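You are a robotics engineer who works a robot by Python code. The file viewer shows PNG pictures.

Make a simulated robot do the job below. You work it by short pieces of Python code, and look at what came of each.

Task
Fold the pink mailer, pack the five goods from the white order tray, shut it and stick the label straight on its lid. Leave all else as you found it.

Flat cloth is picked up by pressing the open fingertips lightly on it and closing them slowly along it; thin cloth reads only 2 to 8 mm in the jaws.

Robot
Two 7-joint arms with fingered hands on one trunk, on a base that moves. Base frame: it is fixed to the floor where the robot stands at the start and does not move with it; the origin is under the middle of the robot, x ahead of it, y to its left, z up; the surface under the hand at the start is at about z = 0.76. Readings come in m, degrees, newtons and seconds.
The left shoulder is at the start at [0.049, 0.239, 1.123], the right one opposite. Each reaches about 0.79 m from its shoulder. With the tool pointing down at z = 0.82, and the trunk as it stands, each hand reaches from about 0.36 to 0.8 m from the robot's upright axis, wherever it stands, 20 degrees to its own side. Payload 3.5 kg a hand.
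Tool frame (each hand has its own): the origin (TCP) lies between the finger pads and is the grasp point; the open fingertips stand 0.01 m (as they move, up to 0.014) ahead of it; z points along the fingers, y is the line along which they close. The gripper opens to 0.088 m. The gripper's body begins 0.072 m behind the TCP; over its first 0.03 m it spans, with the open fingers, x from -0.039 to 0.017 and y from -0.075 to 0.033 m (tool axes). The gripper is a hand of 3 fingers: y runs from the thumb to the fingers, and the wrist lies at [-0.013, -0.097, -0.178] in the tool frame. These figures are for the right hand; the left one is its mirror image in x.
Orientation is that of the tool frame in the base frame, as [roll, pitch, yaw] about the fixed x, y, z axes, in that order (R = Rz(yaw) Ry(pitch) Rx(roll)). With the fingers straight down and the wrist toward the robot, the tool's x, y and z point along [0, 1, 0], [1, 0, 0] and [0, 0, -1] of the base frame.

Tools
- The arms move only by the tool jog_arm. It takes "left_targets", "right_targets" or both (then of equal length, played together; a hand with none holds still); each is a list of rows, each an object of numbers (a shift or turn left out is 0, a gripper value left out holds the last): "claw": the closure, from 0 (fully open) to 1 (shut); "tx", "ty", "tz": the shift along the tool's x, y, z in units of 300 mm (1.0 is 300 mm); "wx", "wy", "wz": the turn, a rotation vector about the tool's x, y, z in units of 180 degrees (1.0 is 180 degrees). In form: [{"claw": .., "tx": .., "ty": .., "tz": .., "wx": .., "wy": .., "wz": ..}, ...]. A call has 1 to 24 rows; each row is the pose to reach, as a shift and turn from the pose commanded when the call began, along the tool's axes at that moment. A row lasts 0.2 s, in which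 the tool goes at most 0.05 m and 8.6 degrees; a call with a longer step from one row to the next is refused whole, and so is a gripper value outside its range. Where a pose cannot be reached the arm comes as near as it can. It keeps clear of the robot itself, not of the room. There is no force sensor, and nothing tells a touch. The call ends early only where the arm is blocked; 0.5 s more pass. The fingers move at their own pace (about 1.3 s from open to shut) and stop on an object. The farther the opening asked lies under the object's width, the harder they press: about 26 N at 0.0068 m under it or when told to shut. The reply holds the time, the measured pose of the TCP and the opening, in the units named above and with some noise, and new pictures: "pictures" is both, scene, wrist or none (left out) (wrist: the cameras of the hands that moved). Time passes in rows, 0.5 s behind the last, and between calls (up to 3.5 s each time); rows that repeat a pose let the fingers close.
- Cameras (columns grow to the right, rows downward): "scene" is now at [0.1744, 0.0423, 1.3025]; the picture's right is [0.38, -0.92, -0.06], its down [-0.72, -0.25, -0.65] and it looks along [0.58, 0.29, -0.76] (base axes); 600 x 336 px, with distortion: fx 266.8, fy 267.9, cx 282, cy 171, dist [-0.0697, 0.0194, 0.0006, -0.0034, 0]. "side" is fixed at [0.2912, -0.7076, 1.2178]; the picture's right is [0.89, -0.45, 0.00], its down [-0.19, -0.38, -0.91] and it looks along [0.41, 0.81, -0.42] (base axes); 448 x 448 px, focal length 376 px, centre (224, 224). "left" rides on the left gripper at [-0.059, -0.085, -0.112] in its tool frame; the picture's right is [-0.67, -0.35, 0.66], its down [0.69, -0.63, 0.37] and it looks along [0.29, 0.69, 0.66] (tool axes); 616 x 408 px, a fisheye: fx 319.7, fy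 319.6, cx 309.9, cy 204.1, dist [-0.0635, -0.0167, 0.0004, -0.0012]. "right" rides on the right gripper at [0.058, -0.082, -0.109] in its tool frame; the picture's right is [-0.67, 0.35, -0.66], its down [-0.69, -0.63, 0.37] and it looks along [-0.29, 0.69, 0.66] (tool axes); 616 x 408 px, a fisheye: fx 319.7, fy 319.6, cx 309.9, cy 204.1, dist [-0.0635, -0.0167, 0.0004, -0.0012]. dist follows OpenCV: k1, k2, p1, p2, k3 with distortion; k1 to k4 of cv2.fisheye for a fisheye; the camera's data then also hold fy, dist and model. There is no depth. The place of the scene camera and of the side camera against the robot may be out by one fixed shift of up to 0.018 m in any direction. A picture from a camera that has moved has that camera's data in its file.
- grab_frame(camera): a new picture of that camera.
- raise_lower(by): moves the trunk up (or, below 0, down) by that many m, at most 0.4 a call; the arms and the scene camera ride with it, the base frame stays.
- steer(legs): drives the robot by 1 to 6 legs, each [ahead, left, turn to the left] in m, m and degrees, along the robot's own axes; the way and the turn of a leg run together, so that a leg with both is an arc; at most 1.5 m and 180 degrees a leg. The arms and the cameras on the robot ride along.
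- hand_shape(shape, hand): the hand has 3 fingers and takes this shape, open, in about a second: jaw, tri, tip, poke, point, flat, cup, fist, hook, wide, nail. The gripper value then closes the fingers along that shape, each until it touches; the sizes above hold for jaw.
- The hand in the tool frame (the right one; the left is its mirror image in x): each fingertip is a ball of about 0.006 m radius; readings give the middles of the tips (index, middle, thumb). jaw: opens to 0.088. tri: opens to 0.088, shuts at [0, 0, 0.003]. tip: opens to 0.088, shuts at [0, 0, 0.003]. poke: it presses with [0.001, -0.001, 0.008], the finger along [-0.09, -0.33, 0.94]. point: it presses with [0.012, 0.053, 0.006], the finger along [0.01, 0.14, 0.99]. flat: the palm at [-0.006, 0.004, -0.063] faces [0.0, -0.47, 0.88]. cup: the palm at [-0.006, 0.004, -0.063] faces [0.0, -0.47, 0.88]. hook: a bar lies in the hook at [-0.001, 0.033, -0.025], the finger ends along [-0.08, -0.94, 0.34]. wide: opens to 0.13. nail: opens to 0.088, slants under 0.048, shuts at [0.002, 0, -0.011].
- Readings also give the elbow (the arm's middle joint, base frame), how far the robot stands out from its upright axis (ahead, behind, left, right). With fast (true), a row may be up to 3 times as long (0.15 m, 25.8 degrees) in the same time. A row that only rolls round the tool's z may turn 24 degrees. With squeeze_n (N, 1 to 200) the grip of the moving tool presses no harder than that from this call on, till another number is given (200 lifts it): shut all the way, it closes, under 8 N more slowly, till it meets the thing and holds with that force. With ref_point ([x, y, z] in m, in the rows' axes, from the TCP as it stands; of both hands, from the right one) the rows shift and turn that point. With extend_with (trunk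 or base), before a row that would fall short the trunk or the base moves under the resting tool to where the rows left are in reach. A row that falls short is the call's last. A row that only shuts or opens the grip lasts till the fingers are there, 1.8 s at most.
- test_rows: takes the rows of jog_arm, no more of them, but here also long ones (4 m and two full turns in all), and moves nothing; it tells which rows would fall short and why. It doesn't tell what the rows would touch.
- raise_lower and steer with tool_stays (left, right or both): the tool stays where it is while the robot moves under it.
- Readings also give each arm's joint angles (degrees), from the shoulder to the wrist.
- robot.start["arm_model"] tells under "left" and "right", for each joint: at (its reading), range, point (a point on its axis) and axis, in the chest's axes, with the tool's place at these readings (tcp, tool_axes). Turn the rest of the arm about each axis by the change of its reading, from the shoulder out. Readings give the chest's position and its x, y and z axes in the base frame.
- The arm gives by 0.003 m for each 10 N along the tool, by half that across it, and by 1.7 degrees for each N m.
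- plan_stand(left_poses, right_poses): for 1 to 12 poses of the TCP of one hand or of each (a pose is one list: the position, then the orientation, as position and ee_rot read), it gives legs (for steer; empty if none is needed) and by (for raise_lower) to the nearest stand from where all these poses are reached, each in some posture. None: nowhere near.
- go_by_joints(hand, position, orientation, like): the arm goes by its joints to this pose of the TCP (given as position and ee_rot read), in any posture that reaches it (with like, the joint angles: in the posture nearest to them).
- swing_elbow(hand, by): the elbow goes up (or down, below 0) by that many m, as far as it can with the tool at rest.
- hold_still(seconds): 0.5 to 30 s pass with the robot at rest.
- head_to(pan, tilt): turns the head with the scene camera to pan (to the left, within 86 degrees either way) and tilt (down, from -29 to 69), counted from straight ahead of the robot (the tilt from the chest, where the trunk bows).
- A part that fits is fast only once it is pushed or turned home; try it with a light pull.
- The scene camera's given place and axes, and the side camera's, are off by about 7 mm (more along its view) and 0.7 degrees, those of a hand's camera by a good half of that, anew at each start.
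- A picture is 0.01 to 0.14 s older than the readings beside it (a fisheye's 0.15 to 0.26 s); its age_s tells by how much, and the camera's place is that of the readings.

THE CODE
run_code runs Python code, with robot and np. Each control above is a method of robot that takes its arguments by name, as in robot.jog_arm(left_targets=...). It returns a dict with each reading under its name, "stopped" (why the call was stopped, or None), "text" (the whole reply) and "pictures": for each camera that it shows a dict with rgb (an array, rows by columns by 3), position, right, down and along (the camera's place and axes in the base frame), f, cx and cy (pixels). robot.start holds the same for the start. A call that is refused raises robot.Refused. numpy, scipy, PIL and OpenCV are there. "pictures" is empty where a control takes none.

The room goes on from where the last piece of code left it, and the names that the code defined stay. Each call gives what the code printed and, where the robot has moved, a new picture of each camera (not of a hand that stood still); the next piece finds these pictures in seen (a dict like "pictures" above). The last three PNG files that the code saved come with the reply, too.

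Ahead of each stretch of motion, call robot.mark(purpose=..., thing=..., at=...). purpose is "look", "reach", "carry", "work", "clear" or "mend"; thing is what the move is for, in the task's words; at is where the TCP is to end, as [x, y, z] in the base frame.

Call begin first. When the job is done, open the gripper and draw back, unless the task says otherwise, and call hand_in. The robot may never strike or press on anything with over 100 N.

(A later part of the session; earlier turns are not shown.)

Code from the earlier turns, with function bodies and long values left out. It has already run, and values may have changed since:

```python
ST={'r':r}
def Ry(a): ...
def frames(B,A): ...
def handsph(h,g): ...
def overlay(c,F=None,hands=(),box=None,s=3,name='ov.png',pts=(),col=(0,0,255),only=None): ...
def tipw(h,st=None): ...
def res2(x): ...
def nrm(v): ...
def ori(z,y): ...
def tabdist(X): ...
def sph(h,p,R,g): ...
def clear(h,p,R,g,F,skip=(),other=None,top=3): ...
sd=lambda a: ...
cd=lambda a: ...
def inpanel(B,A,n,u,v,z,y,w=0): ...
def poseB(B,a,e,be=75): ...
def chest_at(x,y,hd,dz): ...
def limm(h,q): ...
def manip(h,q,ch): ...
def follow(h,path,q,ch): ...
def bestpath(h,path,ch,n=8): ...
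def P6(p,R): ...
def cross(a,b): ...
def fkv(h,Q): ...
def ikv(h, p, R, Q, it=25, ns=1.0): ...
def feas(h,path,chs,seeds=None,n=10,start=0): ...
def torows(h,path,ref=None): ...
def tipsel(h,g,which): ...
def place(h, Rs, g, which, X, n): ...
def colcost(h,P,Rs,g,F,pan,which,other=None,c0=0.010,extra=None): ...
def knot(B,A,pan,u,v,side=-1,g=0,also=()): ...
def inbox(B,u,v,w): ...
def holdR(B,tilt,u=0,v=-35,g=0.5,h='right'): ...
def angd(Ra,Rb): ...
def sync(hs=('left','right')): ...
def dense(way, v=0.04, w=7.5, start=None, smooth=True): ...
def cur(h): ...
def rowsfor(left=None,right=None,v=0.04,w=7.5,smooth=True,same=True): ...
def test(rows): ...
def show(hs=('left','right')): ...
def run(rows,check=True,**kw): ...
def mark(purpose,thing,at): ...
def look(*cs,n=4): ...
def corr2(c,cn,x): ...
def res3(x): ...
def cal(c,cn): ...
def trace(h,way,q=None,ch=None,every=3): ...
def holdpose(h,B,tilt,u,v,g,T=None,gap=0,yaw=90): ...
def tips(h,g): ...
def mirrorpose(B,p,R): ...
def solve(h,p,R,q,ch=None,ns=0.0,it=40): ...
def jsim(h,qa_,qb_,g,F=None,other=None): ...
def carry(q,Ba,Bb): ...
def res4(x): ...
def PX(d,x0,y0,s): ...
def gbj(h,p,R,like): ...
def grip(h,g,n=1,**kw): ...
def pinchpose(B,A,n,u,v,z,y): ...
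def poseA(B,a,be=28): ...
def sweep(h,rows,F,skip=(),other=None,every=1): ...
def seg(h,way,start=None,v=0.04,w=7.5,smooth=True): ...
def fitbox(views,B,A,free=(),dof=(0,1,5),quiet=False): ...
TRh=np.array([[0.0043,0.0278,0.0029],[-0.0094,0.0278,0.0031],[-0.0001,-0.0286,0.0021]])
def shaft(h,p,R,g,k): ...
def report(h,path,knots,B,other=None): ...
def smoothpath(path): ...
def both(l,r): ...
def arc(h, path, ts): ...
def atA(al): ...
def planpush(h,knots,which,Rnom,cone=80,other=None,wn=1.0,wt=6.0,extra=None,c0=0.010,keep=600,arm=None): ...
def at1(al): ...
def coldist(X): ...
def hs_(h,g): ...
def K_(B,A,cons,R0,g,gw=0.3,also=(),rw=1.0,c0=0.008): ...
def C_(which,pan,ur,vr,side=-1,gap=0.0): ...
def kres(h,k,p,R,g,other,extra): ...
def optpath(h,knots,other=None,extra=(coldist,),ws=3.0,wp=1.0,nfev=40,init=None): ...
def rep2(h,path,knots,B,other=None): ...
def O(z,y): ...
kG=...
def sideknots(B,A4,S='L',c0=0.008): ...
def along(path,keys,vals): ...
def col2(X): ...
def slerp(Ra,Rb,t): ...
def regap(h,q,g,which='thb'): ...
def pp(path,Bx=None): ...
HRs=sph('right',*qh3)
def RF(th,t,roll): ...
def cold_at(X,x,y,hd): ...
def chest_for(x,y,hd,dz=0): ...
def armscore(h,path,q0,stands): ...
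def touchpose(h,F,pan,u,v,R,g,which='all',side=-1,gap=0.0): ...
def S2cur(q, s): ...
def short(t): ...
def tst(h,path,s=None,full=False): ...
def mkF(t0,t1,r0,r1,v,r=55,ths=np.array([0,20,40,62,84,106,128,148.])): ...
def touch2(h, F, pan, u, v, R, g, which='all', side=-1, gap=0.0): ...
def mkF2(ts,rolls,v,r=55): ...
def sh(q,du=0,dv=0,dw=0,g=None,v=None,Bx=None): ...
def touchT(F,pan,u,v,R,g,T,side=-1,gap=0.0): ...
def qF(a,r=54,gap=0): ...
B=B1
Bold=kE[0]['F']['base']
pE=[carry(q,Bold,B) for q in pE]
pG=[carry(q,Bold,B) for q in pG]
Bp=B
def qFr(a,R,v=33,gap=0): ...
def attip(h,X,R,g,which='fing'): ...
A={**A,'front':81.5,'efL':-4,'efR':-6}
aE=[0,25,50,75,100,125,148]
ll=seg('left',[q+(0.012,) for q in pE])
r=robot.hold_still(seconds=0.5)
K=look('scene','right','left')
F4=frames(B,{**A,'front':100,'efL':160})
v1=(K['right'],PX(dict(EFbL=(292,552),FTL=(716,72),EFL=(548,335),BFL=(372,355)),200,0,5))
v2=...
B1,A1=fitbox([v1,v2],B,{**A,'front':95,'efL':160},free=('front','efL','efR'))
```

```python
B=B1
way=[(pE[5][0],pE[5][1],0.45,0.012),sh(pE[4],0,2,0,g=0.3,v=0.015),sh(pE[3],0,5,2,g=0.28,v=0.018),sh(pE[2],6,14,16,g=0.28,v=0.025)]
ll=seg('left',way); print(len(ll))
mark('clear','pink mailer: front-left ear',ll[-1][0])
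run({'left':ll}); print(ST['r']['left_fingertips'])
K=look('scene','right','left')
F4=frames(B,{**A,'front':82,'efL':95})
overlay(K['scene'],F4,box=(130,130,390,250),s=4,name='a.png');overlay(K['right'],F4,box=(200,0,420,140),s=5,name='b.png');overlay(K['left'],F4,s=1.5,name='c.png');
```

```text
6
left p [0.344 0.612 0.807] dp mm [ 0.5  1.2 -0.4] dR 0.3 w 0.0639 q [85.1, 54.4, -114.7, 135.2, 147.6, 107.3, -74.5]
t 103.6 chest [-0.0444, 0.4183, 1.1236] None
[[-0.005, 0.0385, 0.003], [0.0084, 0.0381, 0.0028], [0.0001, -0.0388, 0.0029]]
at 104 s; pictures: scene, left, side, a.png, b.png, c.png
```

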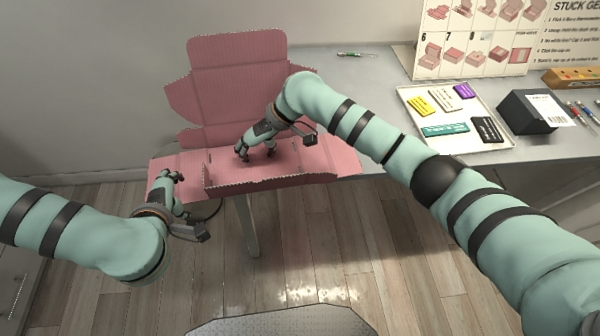

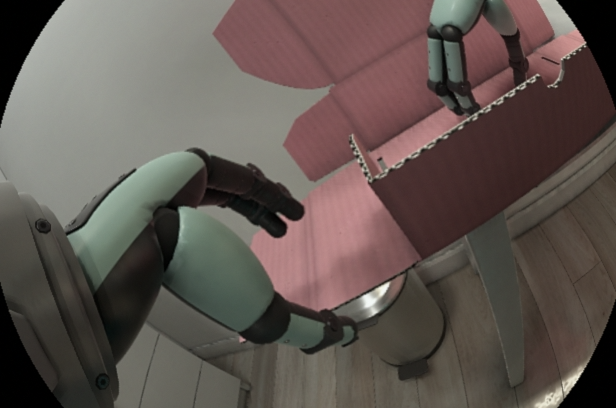

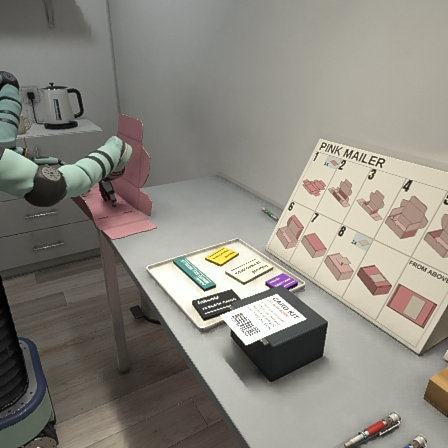

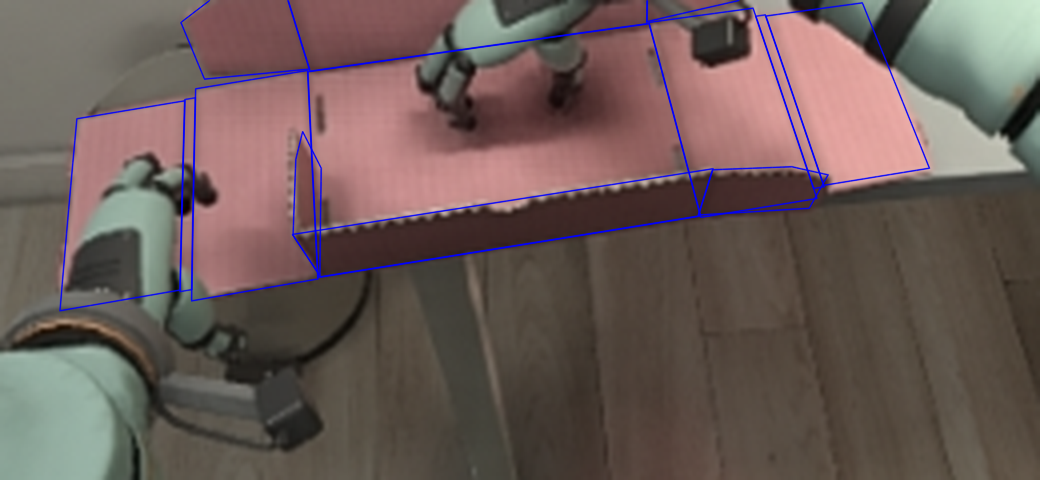

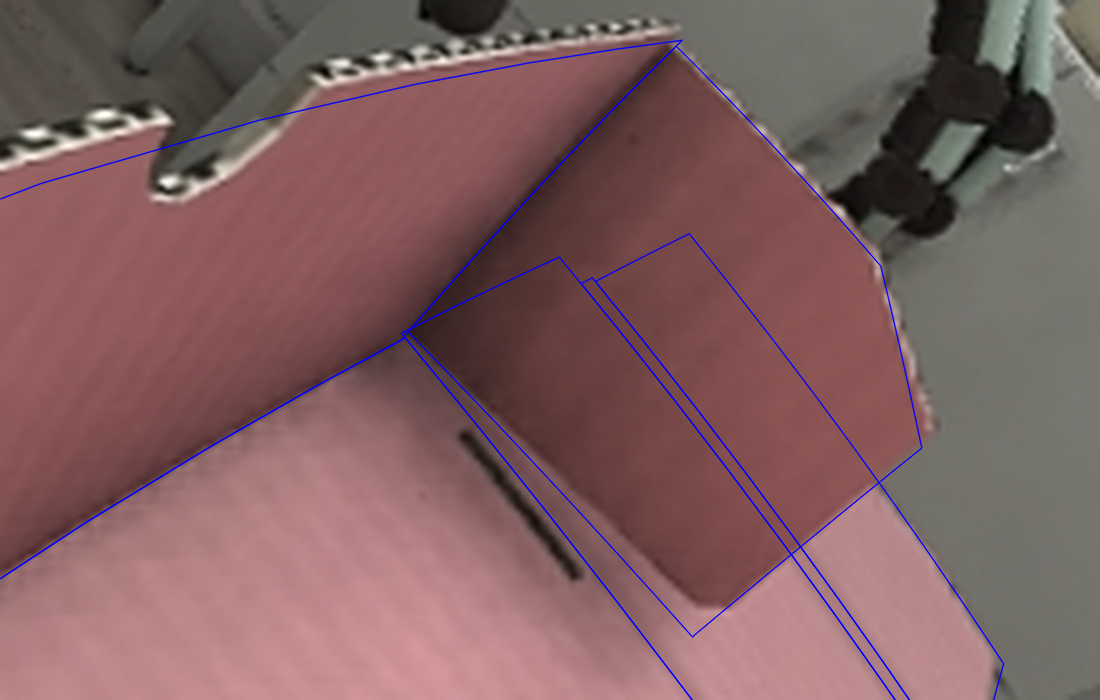

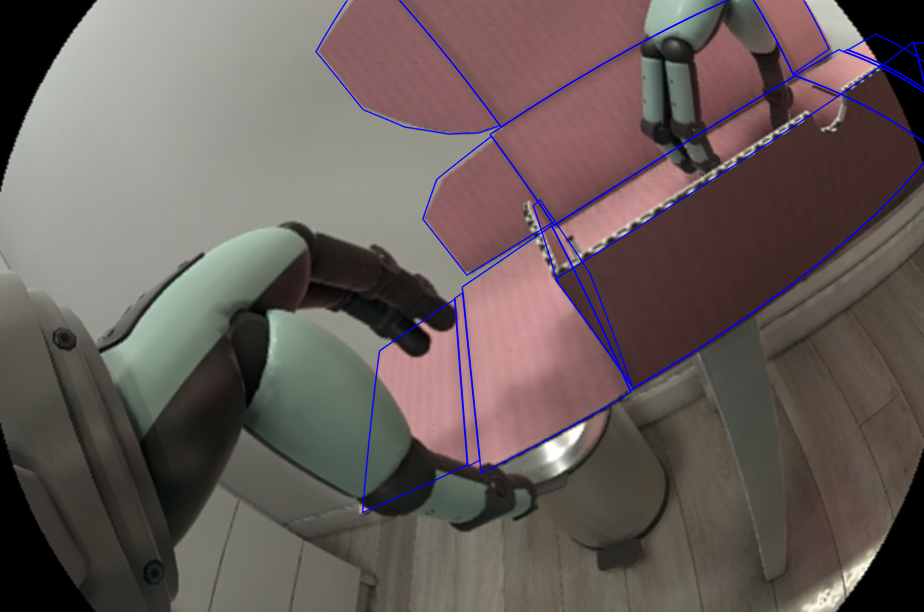

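```python
v1=(K['left'],PX(dict(FTL=(556,272),BFL=(631,390),EFcL=(527,204),EBbL=(467,274),EBL=(424,217),IBL=(381,350),IFL=(363,512),OFL=(481,470),DFL=(317,50),HL=(499,126)),0,0,1.5))
v2=(K['scene'],PX(dict(FTR=(713,174),EFR=(828,181),BFR=(703,217),IFL=(60,310),IBL=(80,121),IFR=(930,167),BBL=(310,72),FTL=(295,237),BFL=(320,278)),130,130,4))
v3=(K['right'],PX(dict(FTL=(678,30),EFcL=(880,262),EFL=(933,428),EFbL=(712,612),BFL=(400,338)),200,0,5))
B1,A1=fitbox([v1,v2,v3],B,{**A,'front':81,'efL':90},free=('front','efL','efR','back','ebL','lid'))
pG1=[carry(q,Bp,B1) for q in pG]
print(tst('left',[sh(cur('left'),0,20,20)]+[sh(pG1[0],10,50,0)]+pG1,full=True))
for k in kG: print(k['cons'],k['also'])
rep2('left',[carry(q,Bp,Bold) for q in pG],kG,Bold,HRs)
```

```text
box [0.448 0.472 0.761] rpy [0.  0.  8.5] {'back': 78.5, 'lid': 3.2, 'ebL': -5.2, 'ebR': -7.3, 'oL': -1.8, 'front': 80.8, 'efL': 91.2, 'efR': -7.8} res [6.1 0.3 2.6 1.  0.4 0.5 0.4 1.  0.3 1.2 0.8 0.7 0.4 0.2 0.9 0.4 0.4 0.4 0.5 1.3 1.8 1.7 3.1 1.1]
every row is in reach
left fingertips at the last pose, as now bent (base frame): [[0.54, 0.549, 0.805], [0.541, 0.553, 0.791], [0.465, 0.551, 0.798]]
[{'w': 'thb', 'pan': 'ebL', 'ur': array([0.098, 0.112]), 'vr': array([0.152, 0.162]), 'side': -1, 'gap': 0.0}] ()
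[{'w': 'thb', 'pan': 'ebL', 'ur': array([0.098, 0.112]), 'vr': array([0.152, 0.162]), 'side': -1, 'gap': 0.0}] ()
[{'w': 'thb', 'pan': 'ebL', 'ur': array([0.098, 0.112]), 'vr': array([0.152, 0.162]), 'side': -1, 'gap': 0.0}] ()
[{'w': 'thb', 'pan': 'ebL', 'ur': array([0.098, 0.112]), 'vr': array([0.152, 0.162]), 'side': -1, 'gap': 0.0}] ()
[{'w': 'thb', 'pan': 'ebL', 'ur': array([0.098, 0.112]), 'vr': array([0.152, 0.162]), 'side': -1, 'gap': 0.0}] ()
[{'w': 'thb', 'pan': 'ebL', 'ur': array([0.098, 0.112]), 'vr': array([0.152, 0.162]), 'side': -1, 'gap': 0.0}, {'w': 'fing', 'pan': 'back', 'ur': array([0.1 , 0.13]), 'vr': array([0.05 , 0.092]), 'side': -1, 'gap': 0.0}] ()
[{'w': 'thb', 'pan': 'ebL', 'ur': array([0.098, 0.112]), 'vr': array([0.152, 0.162]), 'side': -1, 'gap': 0.0}, {'w': 'fing', 'pan': 'back', 'ur': array([0.1 , 0.13]), 'vr': array([0.05 , 0.092]), 'side': -1, 'gap': 0.0}] ()
[119 151  32] z [-0.17 -0.91 -0.37] y [ 0.98 -0.17 -0.02] g0.32 [[105, 156, -7]] (3.6, 'ebL') [(26.4, 'oL', 'thb'), (35.8, 'sL', 'thb')]
[ 99 148  34] z [-0.17 -0.91 -0.37] y [ 0.98 -0.17 -0.02] g0.30 [[105, 154, -7]] (9.4, 'ebL') [(27.1, 'oL', 'thb'), (33.9, 'sL', 'thb')]
[ 82 138  36] z [-0.17 -0.92 -0.36] y [ 0.99 -0.17 -0.02] g0.30 [[105, 154, -7]] (12.9, 'ebL') [(28.9, 'oL', 'thb'), (33.8, 'iL', 'flg')]
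[ 69 122  37] z [-0.16 -0.92 -0.35] y [ 0.99 -0.17 -0.01] g0.31 [[105, 155, -7]] (13.7, 'ebL') [(20.9, 'back', 'idx'), (24.4, 'back', 'mid')]
[ 63 103  38] z [-0.16 -0.93 -0.33] y [ 0.99 -0.17 -0.  ] g0.36 [[105, 155, -7]] (12.0, 'ebL') [(11.4, 'back', 'idx'), (14.2, 'back', 'mid')]
[60 84 40] z [-0.17 -0.94 -0.31] y [ 0.98 -0.18  0.01] g0.55 [[108, 155, -7], [111, 78, -9]] (4.7, 'back') [(10.6, 'dL', 'palm'), (11.1, 'dL', 'idx')]
[66 72 39] z [-0.13 -0.95 -0.28] y [ 0.99 -0.15  0.03] g0.69 [[107, 155, -7], [110, 67, -9]] (5.5, 'ebL') [(8.0, 'dL', 'palm'), (12.8, 'lid', 'idx')]
at 104 s; pictures: scene, side
```

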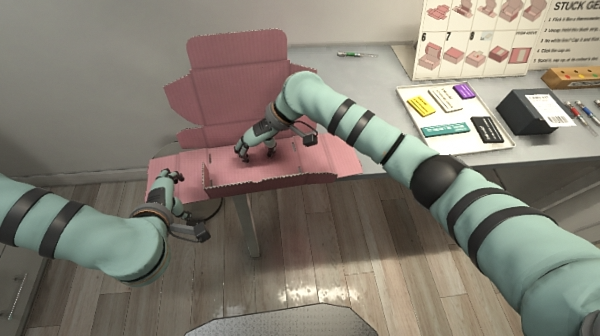

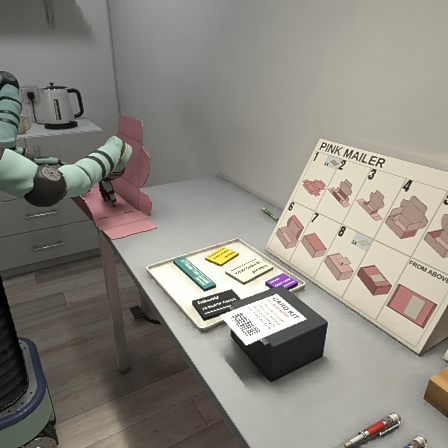

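```python
B=B1; A={**A1,'back':79,'lid':2}; pG=pG1; F=frames(B,A)
HRs=sph('right',*cur('right'))
Lc=cur('left')
way=[(inbox(B,0,195,58),slerp(Lc[1],pG[0][1],0.55),0.3),(inbox(B,125,205,40),pG[0][1],0.32),sh(pG[0],16,12,0)]
l1=seg('left',way); print(len(l1),sweep('left',{'left':l1},F))
pGe=along(pG,aE,[140])[0]; pGe=(pGe[0],pGe[1],0.58)
l2=seg('left',[sh(pG[0],4,0,0,v=0.015)]+[q+(0.012,) for q in pG[1:6]]+[pGe+(0.01,)],start=l1[-1]); print(len(l2))
print(test({'left':l1+l2}))
mark('reach','pink mailer: back-left ear',l1[-1][0]); ok=run({'left':l1})
K=look('left'); overlay(K['left'],F,s=1.5,name='c.png');
```

```text
10 [((7.8, 'ebL', 'thb'), 9), ((23.2, 'ebL', 'idx'), 6), ((25.0, 'ebL', 'idx'), 5)]
11
every row is in reach
left p [0.557 0.654 0.793] dp mm [ 0.3  0.4 -0. ] dR 0.2 w 0.0607 q [52.0, 32.7, -29.9, 38.7, 145.3, -60.9, -3.4]
t 106.1 chest [-0.0433, 0.4187, 1.1234] None
at 106 s; pictures: scene, left, side, c.png
```

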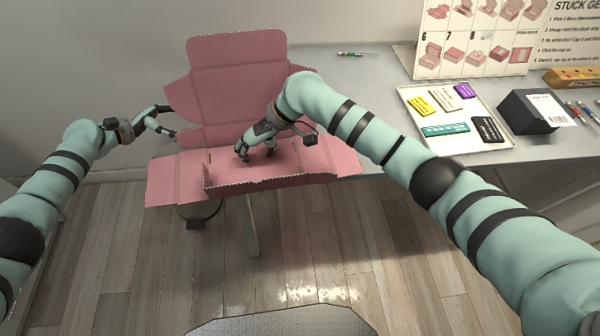

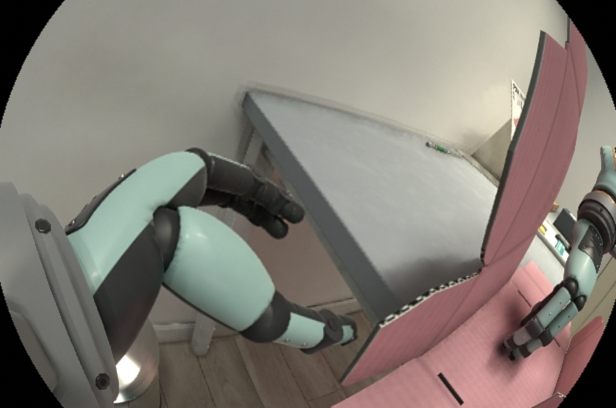

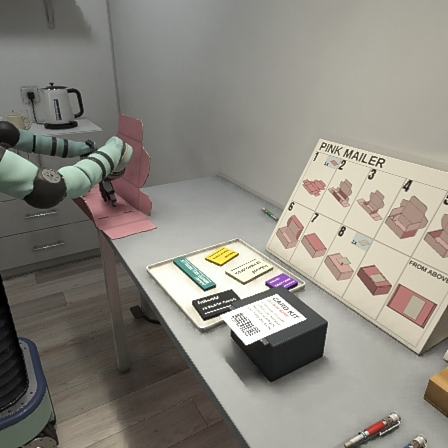

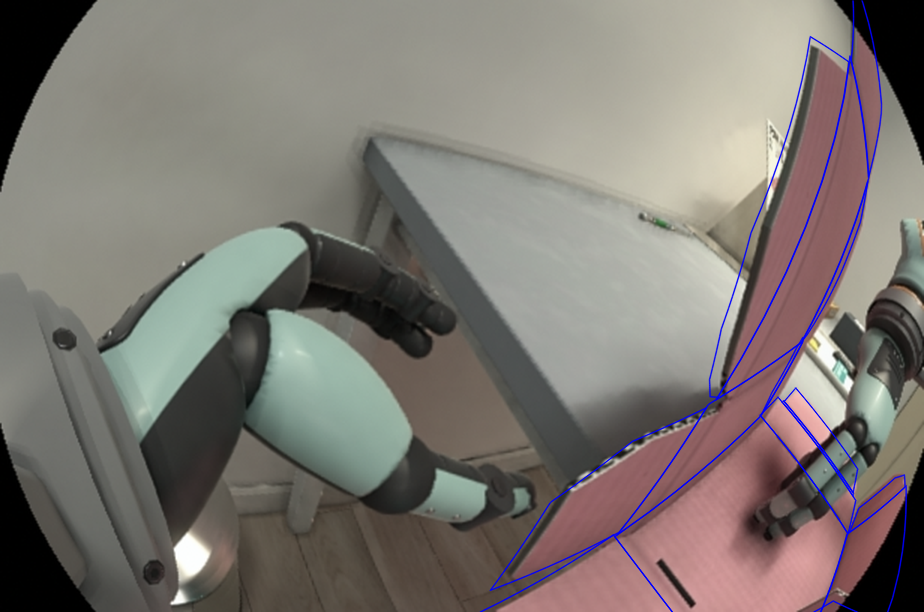

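```python
mark('work','pink mailer: fold back-left ear in',l2[-1][0]); ok=run({'left':l2})
print(ST['r']['left_fingertips'])
K=look('scene','right','left')
F4=frames(B,{**A,'back':84,'lid':0,'ebL':150})
overlay(K['scene'],F4,box=(130,60,330,220),s=5,name='a.png');overlay(K['left'],F4,s=1.5,name='c.png');
```

```text
left p [0.499 0.556 0.801] dp mm [ 0.4  0.5 -0.6] dR 0.2 w 0.0461 q [36.8, 32.2, -30.4, 72.0, 128.7, -38.6, 4.8]
t 108.8 chest [-0.0443, 0.419, 1.1224] None
[[-0.0051, 0.0262, 0.0038], [0.0082, 0.0246, 0.0029], [-0.0002, -0.0366, 0.0029]]
at 110 s; pictures: scene, left, side, a.png, c.png
```

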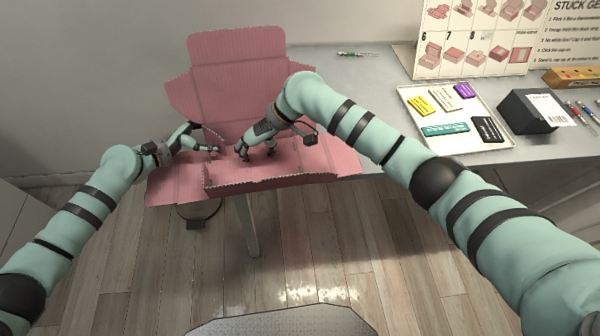

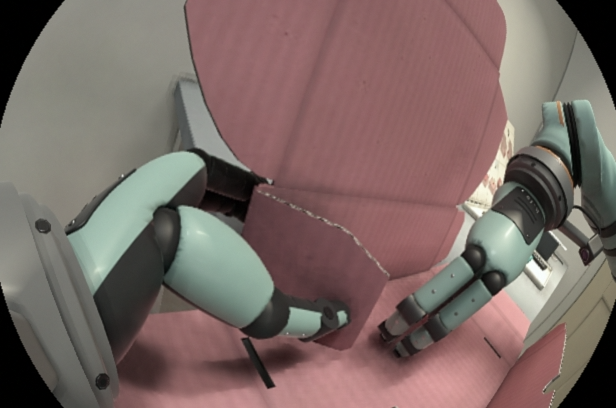

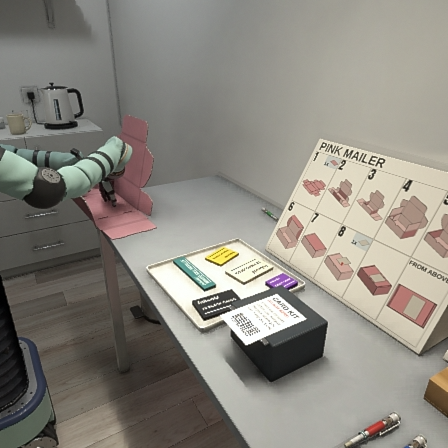

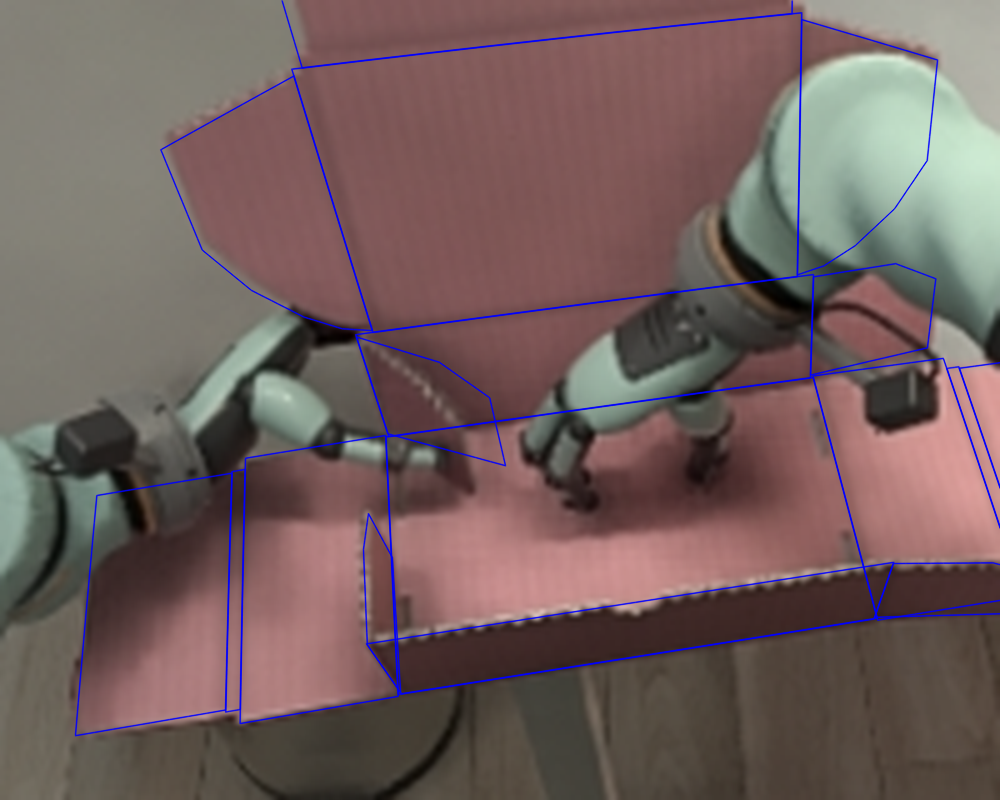

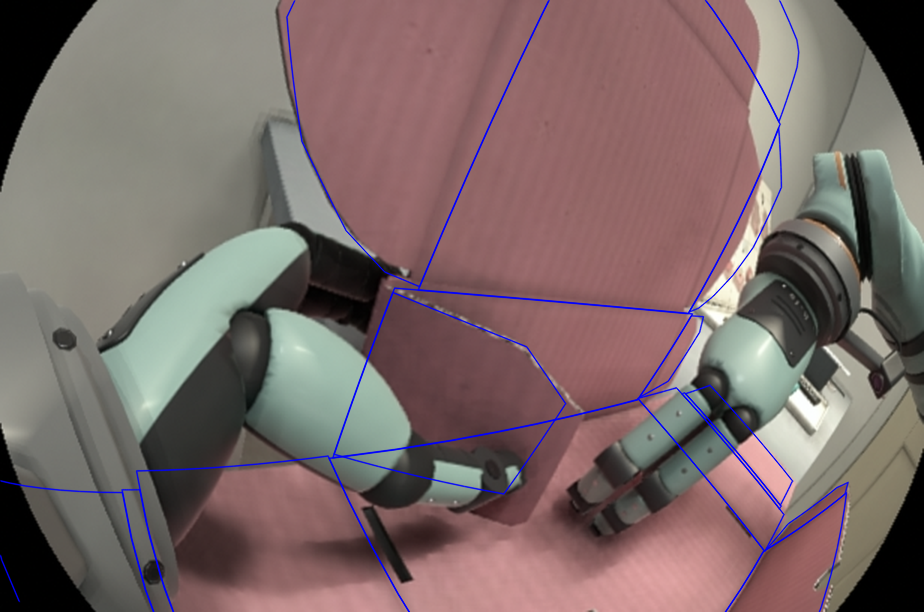

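```python
v1=(K['left'],PX(dict(EBcL=(528,346),EBL=(583,413),EBbL=(520,526),HL=(411,274),BTL=(386,277)),0,0,1.5))
v2=(K['scene'],PX(dict(EBbL=(473,492),EBL=(462,420),BTL=(356,336),DFL=(165,140),LR=(802,6),DFR=(937,55),BFL=(399,693),BFR=(876,617),IFL=(76,735),IBL=(98,494)),130,60,5))
B1,A1=fitbox([v1,v2],B,{**A,'ebL':130},free=('back','ebL','lid'))
```

```text
box [0.446 0.469 0.761] rpy [0.  0.  8.1] {'back': 75.7, 'lid': 8.4, 'ebL': 130.6, 'ebR': -7.3, 'oL': -1.8, 'front': 80.8, 'efL': 91.2, 'efR': -7.8} res [2.5 3.5 0.5 3.6 2.6 2.  2.2 2.6 1.4 0.7 0.8 1.1 1.9 0.8 1. ]
at 110 s; pictures: none, as the robot has not moved
```

```python
qe=(pG[6][0],pG[6][1],0.76)
l2=seg('left',[qe+(0.004,)]); print(len(l2))
mark('work','pink mailer: crease back-left ear',l2[-1][0]); ok=run({'left':l2+[l2[-1]]})
print(ST['r']['left_fingertips'])
K=look('scene','left'); 
F4=frames(B,{**A,'back':84,'lid':0,'ebL':155})
overlay(K['scene'],F4,box=(130,60,330,220),s=5,name='a.png');overlay(K['left'],F4,s=1.5,name='c.png');
```

```text
2
left p [0.502 0.553 0.799] dp mm [ 0.1  0.4 -1. ] dR 0.3 w 0.0207 q [36.9, 30.9, -29.7, 71.0, 128.9, -38.5, 3.6]
t 110.8 chest [-0.044, 0.418, 1.1219] None
[[-0.0051, 0.0111, 0.0022], [0.009, 0.0131, 0.0013], [-0.001, -0.0097, 0.0002]]
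at 111 s; pictures: scene, left, side, a.png, c.png
```

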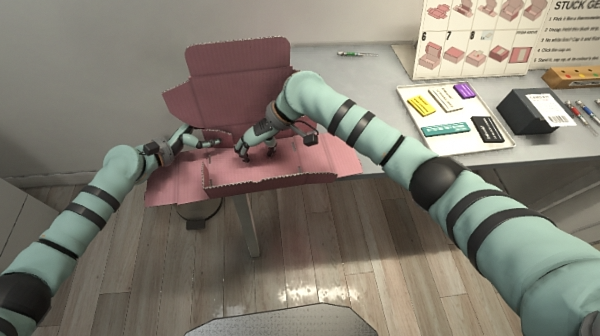

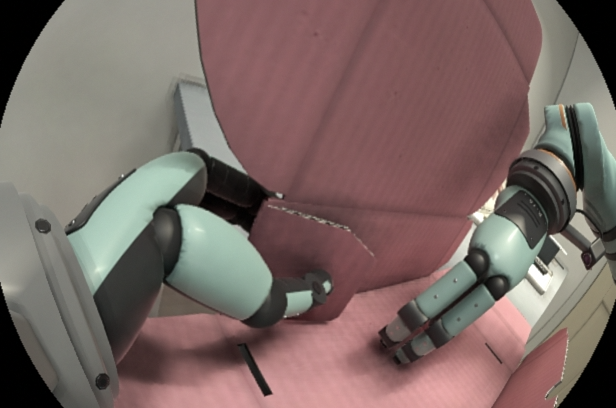

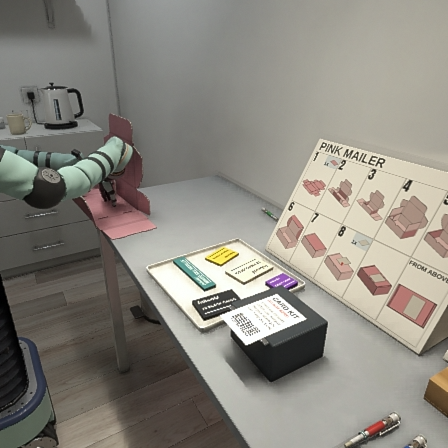

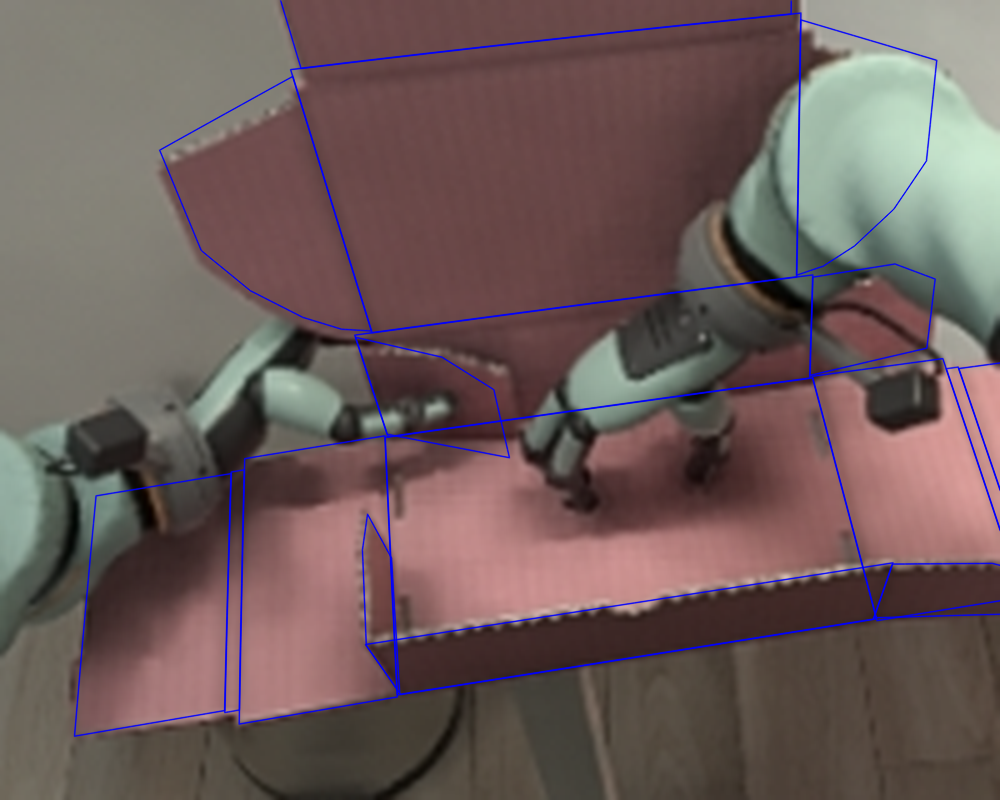

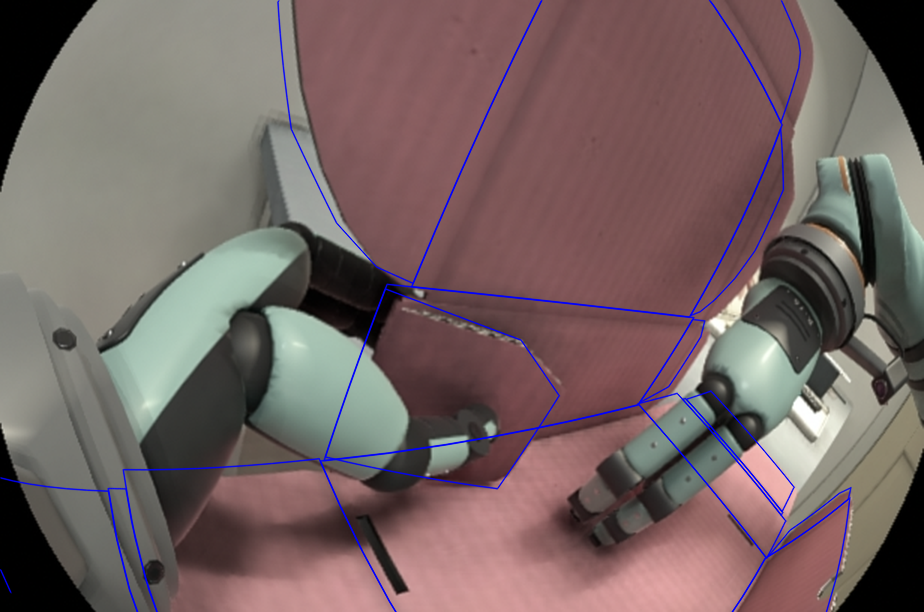

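```python
v1=(K['left'],PX(dict(EBcL=(522,342),EBL=(561,384),EBbL=(492,484),HL=(425,293),BTL=(397,297)),0,0,1.5))
v2=(K['scene'],PX(dict(EBbL=(517,437),EBL=(510,373),DFL=(160,165),LR=(805,30),BFL=(399,693),BFR=(876,617),IFL=(76,735),IBL=(98,494)),130,60,5))
B2,A2=fitbox([v1,v2],B,{**A,'ebL':160,'back':92},free=('back','ebL','lid'))
way=[(pG[5][0],pG[5][1],0.45,0.012),sh(pG[4],0,2,0,g=0.3,v=0.015),sh(pG[3],0,6,2,g=0.3,v=0.018),sh(pG[2],0,26,6,g=0.3,v=0.025)]
ll=seg('left',way); print(len(ll))
mark('clear','pink mailer: back-left ear',ll[-1][0])
run({'left':ll}); print(ST['r']['left_fingertips'])
K=look('scene','right','left')
F4=frames(B,{**A,'back':82,'lid':0,'ebL':92})
overlay(K['scene'],F4,box=(130,60,330,220),s=5,name='a.png');overlay(K['left'],F4,s=1.5,name='c.png');
```

```text
box [0.448 0.471 0.761] rpy [0.  0.  8.4] {'back': 87.6, 'lid': -0.9, 'ebL': 162.0, 'ebR': -7.3, 'oL': -1.8, 'front': 80.8, 'efL': 91.2, 'efR': -7.8} res [3.2 4.2 5.9 4.4 0.4 2.1 2.4 0.5 0.6 0.3 0.8 0.3 0.3]
6
left p [0.506 0.65  0.803] dp mm [1.5 3.4 0.4] dR 0.5 w 0.0631 q [38.5, 39.2, -26.0, 64.8, 135.2, -52.2, 6.1]
t 112.6 chest [-0.0427, 0.42, 1.1214] None
[[-0.0064, 0.0357, 0.0039], [0.01, 0.0357, 0.0028], [0.0003, -0.0371, 0.0031]]
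at 113 s; pictures: scene, left, side, a.png, c.png
```

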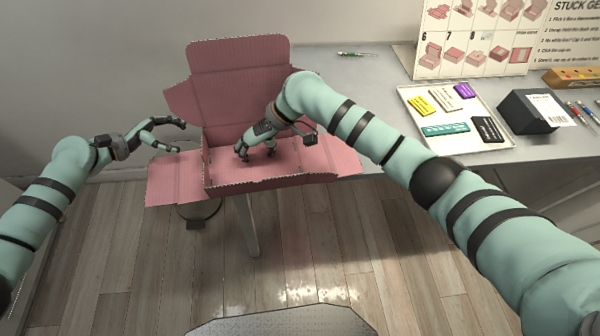

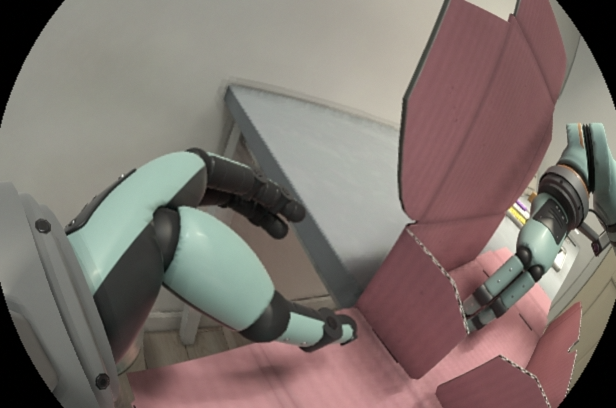

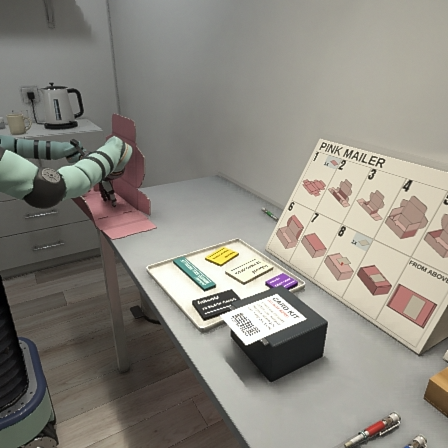

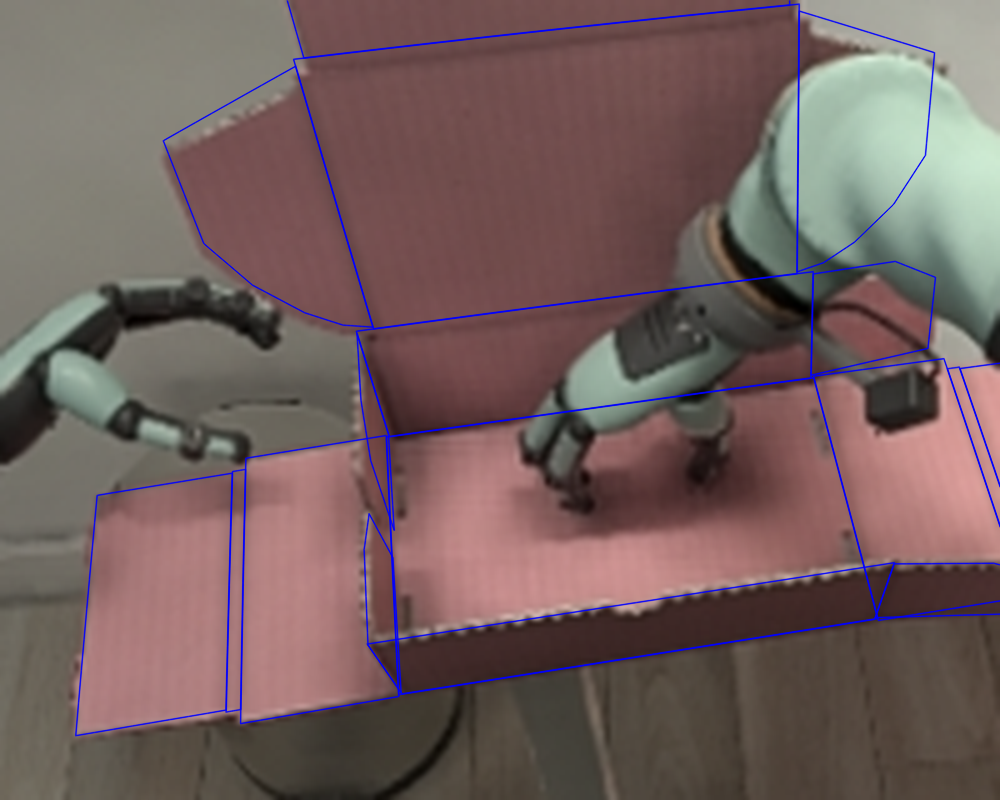

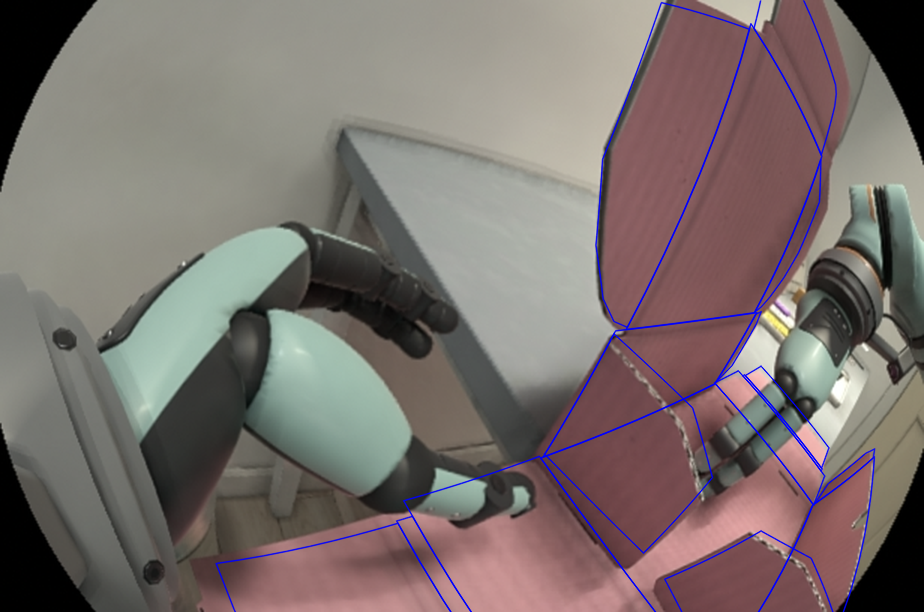

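```python
K=look('scene','right','left',n=6)
F4=frames(B,{**A,'back':86,'lid':0,'ebL':87})
overlay(K['scene'],F4,box=(130,60,390,220),s=4,name='a.png');overlay(K['left'],F4,box=(300,100,616,408),s=3,name='c.png');overlay(K['right'],F4,box=(200,0,520,260),s=3,name='b.png');
```

```text
at 113 s; pictures: a.png, c.png, b.png
```

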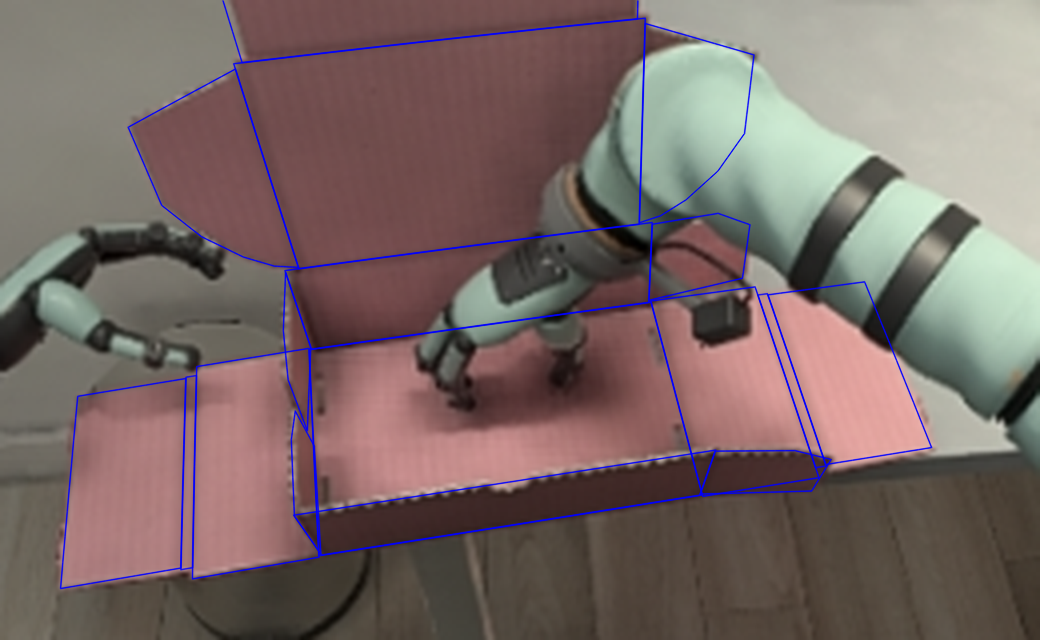

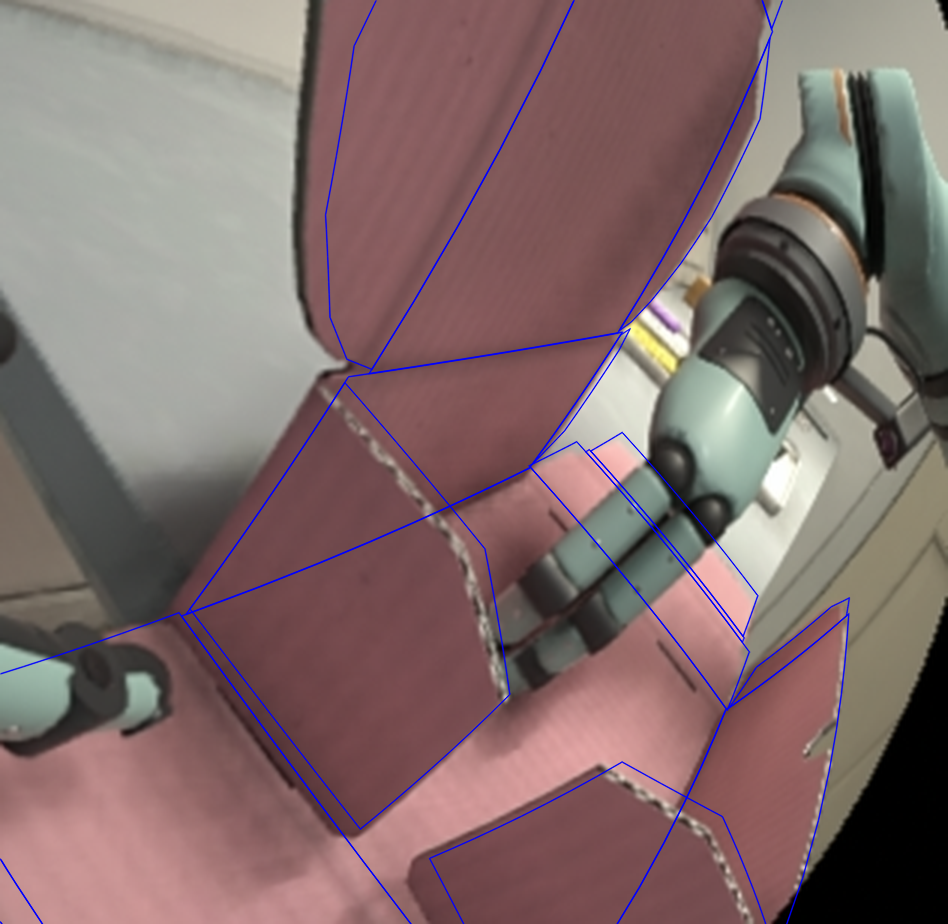

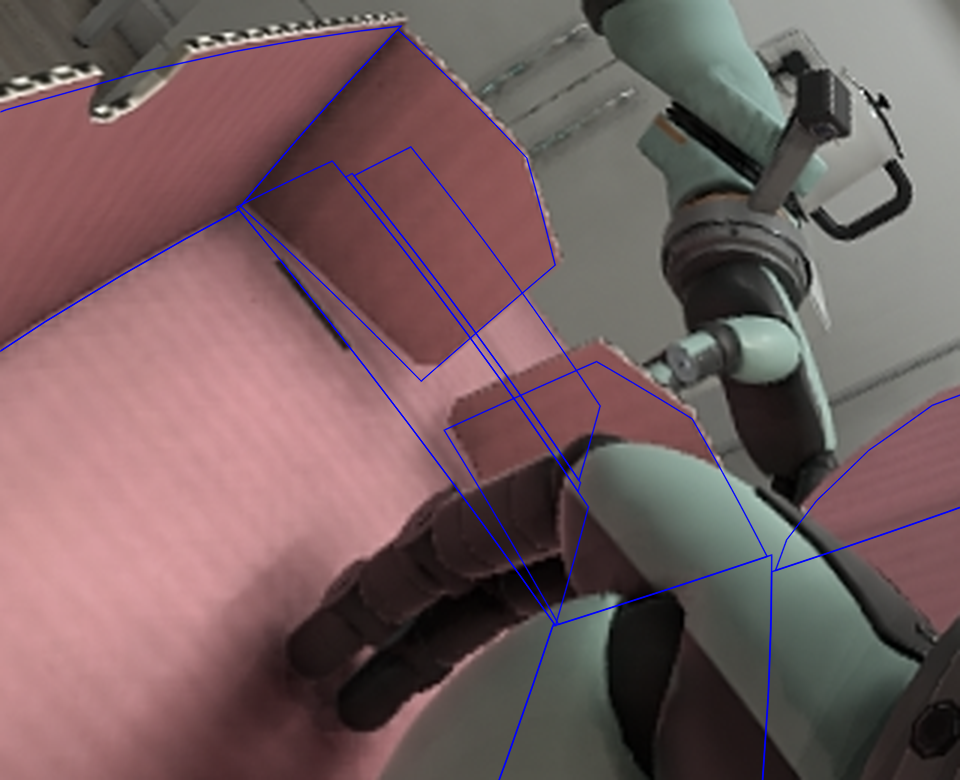

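```python
v1=(K['left'],PX(dict(EBL=(507,695),EBcL=(463,553),BTL=(324,378),BBL=(172,622),EFL=(603,768),EFcL=(705,832),FTR=(846,614),BFR=(727,708),BBR=(530,466),HL=(349,365)),300,100,3))
v2=(K['scene'],PX(dict(BFL=(320,555),BFR=(702,495),IFL=(60,588),IBL=(79,396),IFR=(931,447),BBL=(309,350),FTL=(294,517),FTR=(715,452),LR=(645,18),DFL=(130,126),DFR=(753,54)),130,60,4))
v3=(K['right'],PX(dict(FTL=(405,20),EFcL=(528,156),EFL=(561,256),EBL=(603,341),BFL=(240,205)),200,0,3))
B1,A1=fitbox([v1,v2,v3],B,{**A,'back':86,'lid':0,'ebL':87},free=('front','efL','back','ebL','lid'))
B=B1; A=A1; F=frames(B,A)
qh4=holdpose('right',B,4,12,-36,0.5,TRh,-0.005); HRs=sph('right',*qh4); print(clear('right',*qh4,F,skip=('base','table')))
def stS(a1,a2,S='L',A0=None):
    A0=A0 or A; o={**A0,'o'+S:a1,'s'+S:a2/2,'i'+S:a2/2}
    if a1>80:
        o['ef'+S]=max(A0['ef'+S],a1); o['eb'+S]=max(A0['eb'+S],a1)
    return o
def RS(eps,zu,S='L',roll=0):
    s=1 if S=='L' else -1; c=np.sqrt(1-zu*zu)
    return O((zu,-s*c*cd(eps),c*sd(eps)),(roll,s*sd(eps),cd(eps)))
tabS=np.array([ # a1,a2,eps,zu,r,u,g
 (0,0,20,.60,40,-30,.38),(15,12,20,.56,40,-30,.38),(30,25,15,.50,40,-28,.38),(45,37,6,.42,40,-25,.38),(60,48,-8,.33,40,-22,.38),(75,53,-22,.24,40,-18,.38),(88,60,-36,.16,42,-14,.38),(90,90,-55,.08,43,-10,.40),(90,120,-68,.05,43,-8,.55),(90,145,-76,.04,42,-8,.70),(90,165,-80,.04,40,-8,.80),(90,180,-83,.04,38,-8,.9)])
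def qS(row,h='left'):
    S='L' if h=='left' else 'R'; s=1 if S=='L' else -1
    a1,a2,eps,zu,r,u,g=row; Fk=frames(B,stS(a1,a2,S))
    q=touch2(h,Fk,'i'+S,u,s*(186+r),RS(eps,zu,S),g,'fing'); return q,Fk
def repS(tab,h='left'):
    S='L' if h=='left' else 'R'; out=[]
    for row in tab:
        q,Fk=qS(row,h); T=tips(h,q[2])@q[1].T+q[0]; out.append(q)
        print(row[:2],np.round((q[0]-B[0])@B[1]*1000),'thumb on outer',np.round((T[2]-Fk['o'+S][0])@Fk['o'+S][1]*1000),'fing on inner',np.round((T[:2].mean(0)-Fk['i'+S][0])@Fk['i'+S][1]*1000),clear(h,*q,Fk,skip=(('i'+S,'idx'),('i'+S,'mid'),('o'+S,'thb')),other=HRs,top=2))
    return out
pS=repS(tabS)
print(tst('left',[(inbox(B,20,300,30),slerp(cur('left')[1],pS[0][1],0.5),0.38),sh(pS[0],-10,40,-15)]+pS,full=True))
```

```text
box [0.447 0.474 0.761] rpy [0.  0.  8.7] {'back': 84.0, 'lid': 2.6, 'ebL': 83.4, 'ebR': -7.3, 'oL': -1.8, 'front': 81.4, 'efL': 85.6, 'efR': -7.8} res [1.9 5.2 3.  1.5 4.8 3.3 0.6 0.8 0.7 2.1 1.1 0.6 1.  1.4 0.5 0.9 0.9 1.  1.8 1.6 1.  2.1 1.5 1.2 4.4 0.6]
[(22.5, 'dR', 'wr'), (24.8, 'lid', 'flg'), (25.2, 'dR', 'flg')]
[0. 0.] [-33. 216. -42.] thumb on outer [-32. 203. -73.] fing on inner [-30. 226. -11.] [(30.3, 'sL', 'idx'), (33.9, 'iL', 'palm')]
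[15. 12.] [-33. 213.  -1.] thumb on outer [-32. 189. -55.] fing on inner [-30. 226.  -9.] [(30.8, 'sL', 'idx'), (37.2, 'sL', 'mid')]
[30. 25.] [-31. 199.  34.] thumb on outer [-30. 179. -38.] fing on inner [-28. 226. -10.] [(30.8, 'sL', 'thb'), (32.1, 'sL', 'idx')]
[45. 37.] [-28. 175.  61.] thumb on outer [-27. 172. -24.] fing on inner [-25. 226.  -9.] [(18.1, 'sL', 'thb'), (22.6, 'iL', 'thb')]
[60. 48.] [-25. 148.  75.] thumb on outer [-24. 167. -15.] fing on inner [-22. 226.  -9.] [(13.2, 'sL', 'thb'), (18.7, 'iL', 'thb')]
[75. 53.] [-21. 123.  81.] thumb on outer [-20. 163. -11.] fing on inner [-18. 226.  -8.] [(11.7, 'sL', 'thb'), (14.4, 'efL', 'thb')]
[88. 60.] [-16.  99.  79.] thumb on outer [-16. 161.  -6.] fing on inner [-14. 228.  -8.] [(0.2, 'efL', 'thb'), (9.5, 'sL', 'thb')]
[90. 90.] [-12.  90.  66.] thumb on outer [-12. 155.  -6.] fing on inner [-10. 229.  -7.] [(1.0, 'efL', 'thb'), (8.0, 'sL', 'thb')]
[ 90. 120.] [-10.  68.  86.] thumb on outer [-10. 184.  18.] fing on inner [ -8. 229. -47.] [(-0.0, 'iL', 'thb'), (5.2, 'sL', 'thb')]
[ 90. 145.] [-10.  63.  61.] thumb on outer [-10. 163.  28.] fing on inner [ -8. 228. -43.] [(0.0, 'iL', 'thb'), (6.7, 'sL', 'thb')]
[ 90. 165.] [-10.  70.  43.] thumb on outer [-10. 147.  25.] fing on inner [ -8. 226. -39.] [(0.1, 'iL', 'thb'), (0.1, 'sL', 'thb')]
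[ 90. 180.] [-10.  73.  34.] thumb on outer [-10. 140.  26.] fing on inner [ -8. 224. -41.] [(-2.4, 'iL', 'thb'), (-2.4, 'sL', 'thb')]
left hand would fall short: row 2, 3, 4, 5 (row 2: joint 5 at its end (1 is at the shoulder); short by 0.041 m and 16.0 degrees; another posture of the arm reaches the last pose; with extend_with the robot looks for a place from which the rows are in reach)
left fingertips at the last pose, as now bent (base frame): [[0.426, 0.509, 0.795], [0.441, 0.511, 0.797], [0.421, 0.581, 0.788]]
at 113 s; pictures: scene, side
```

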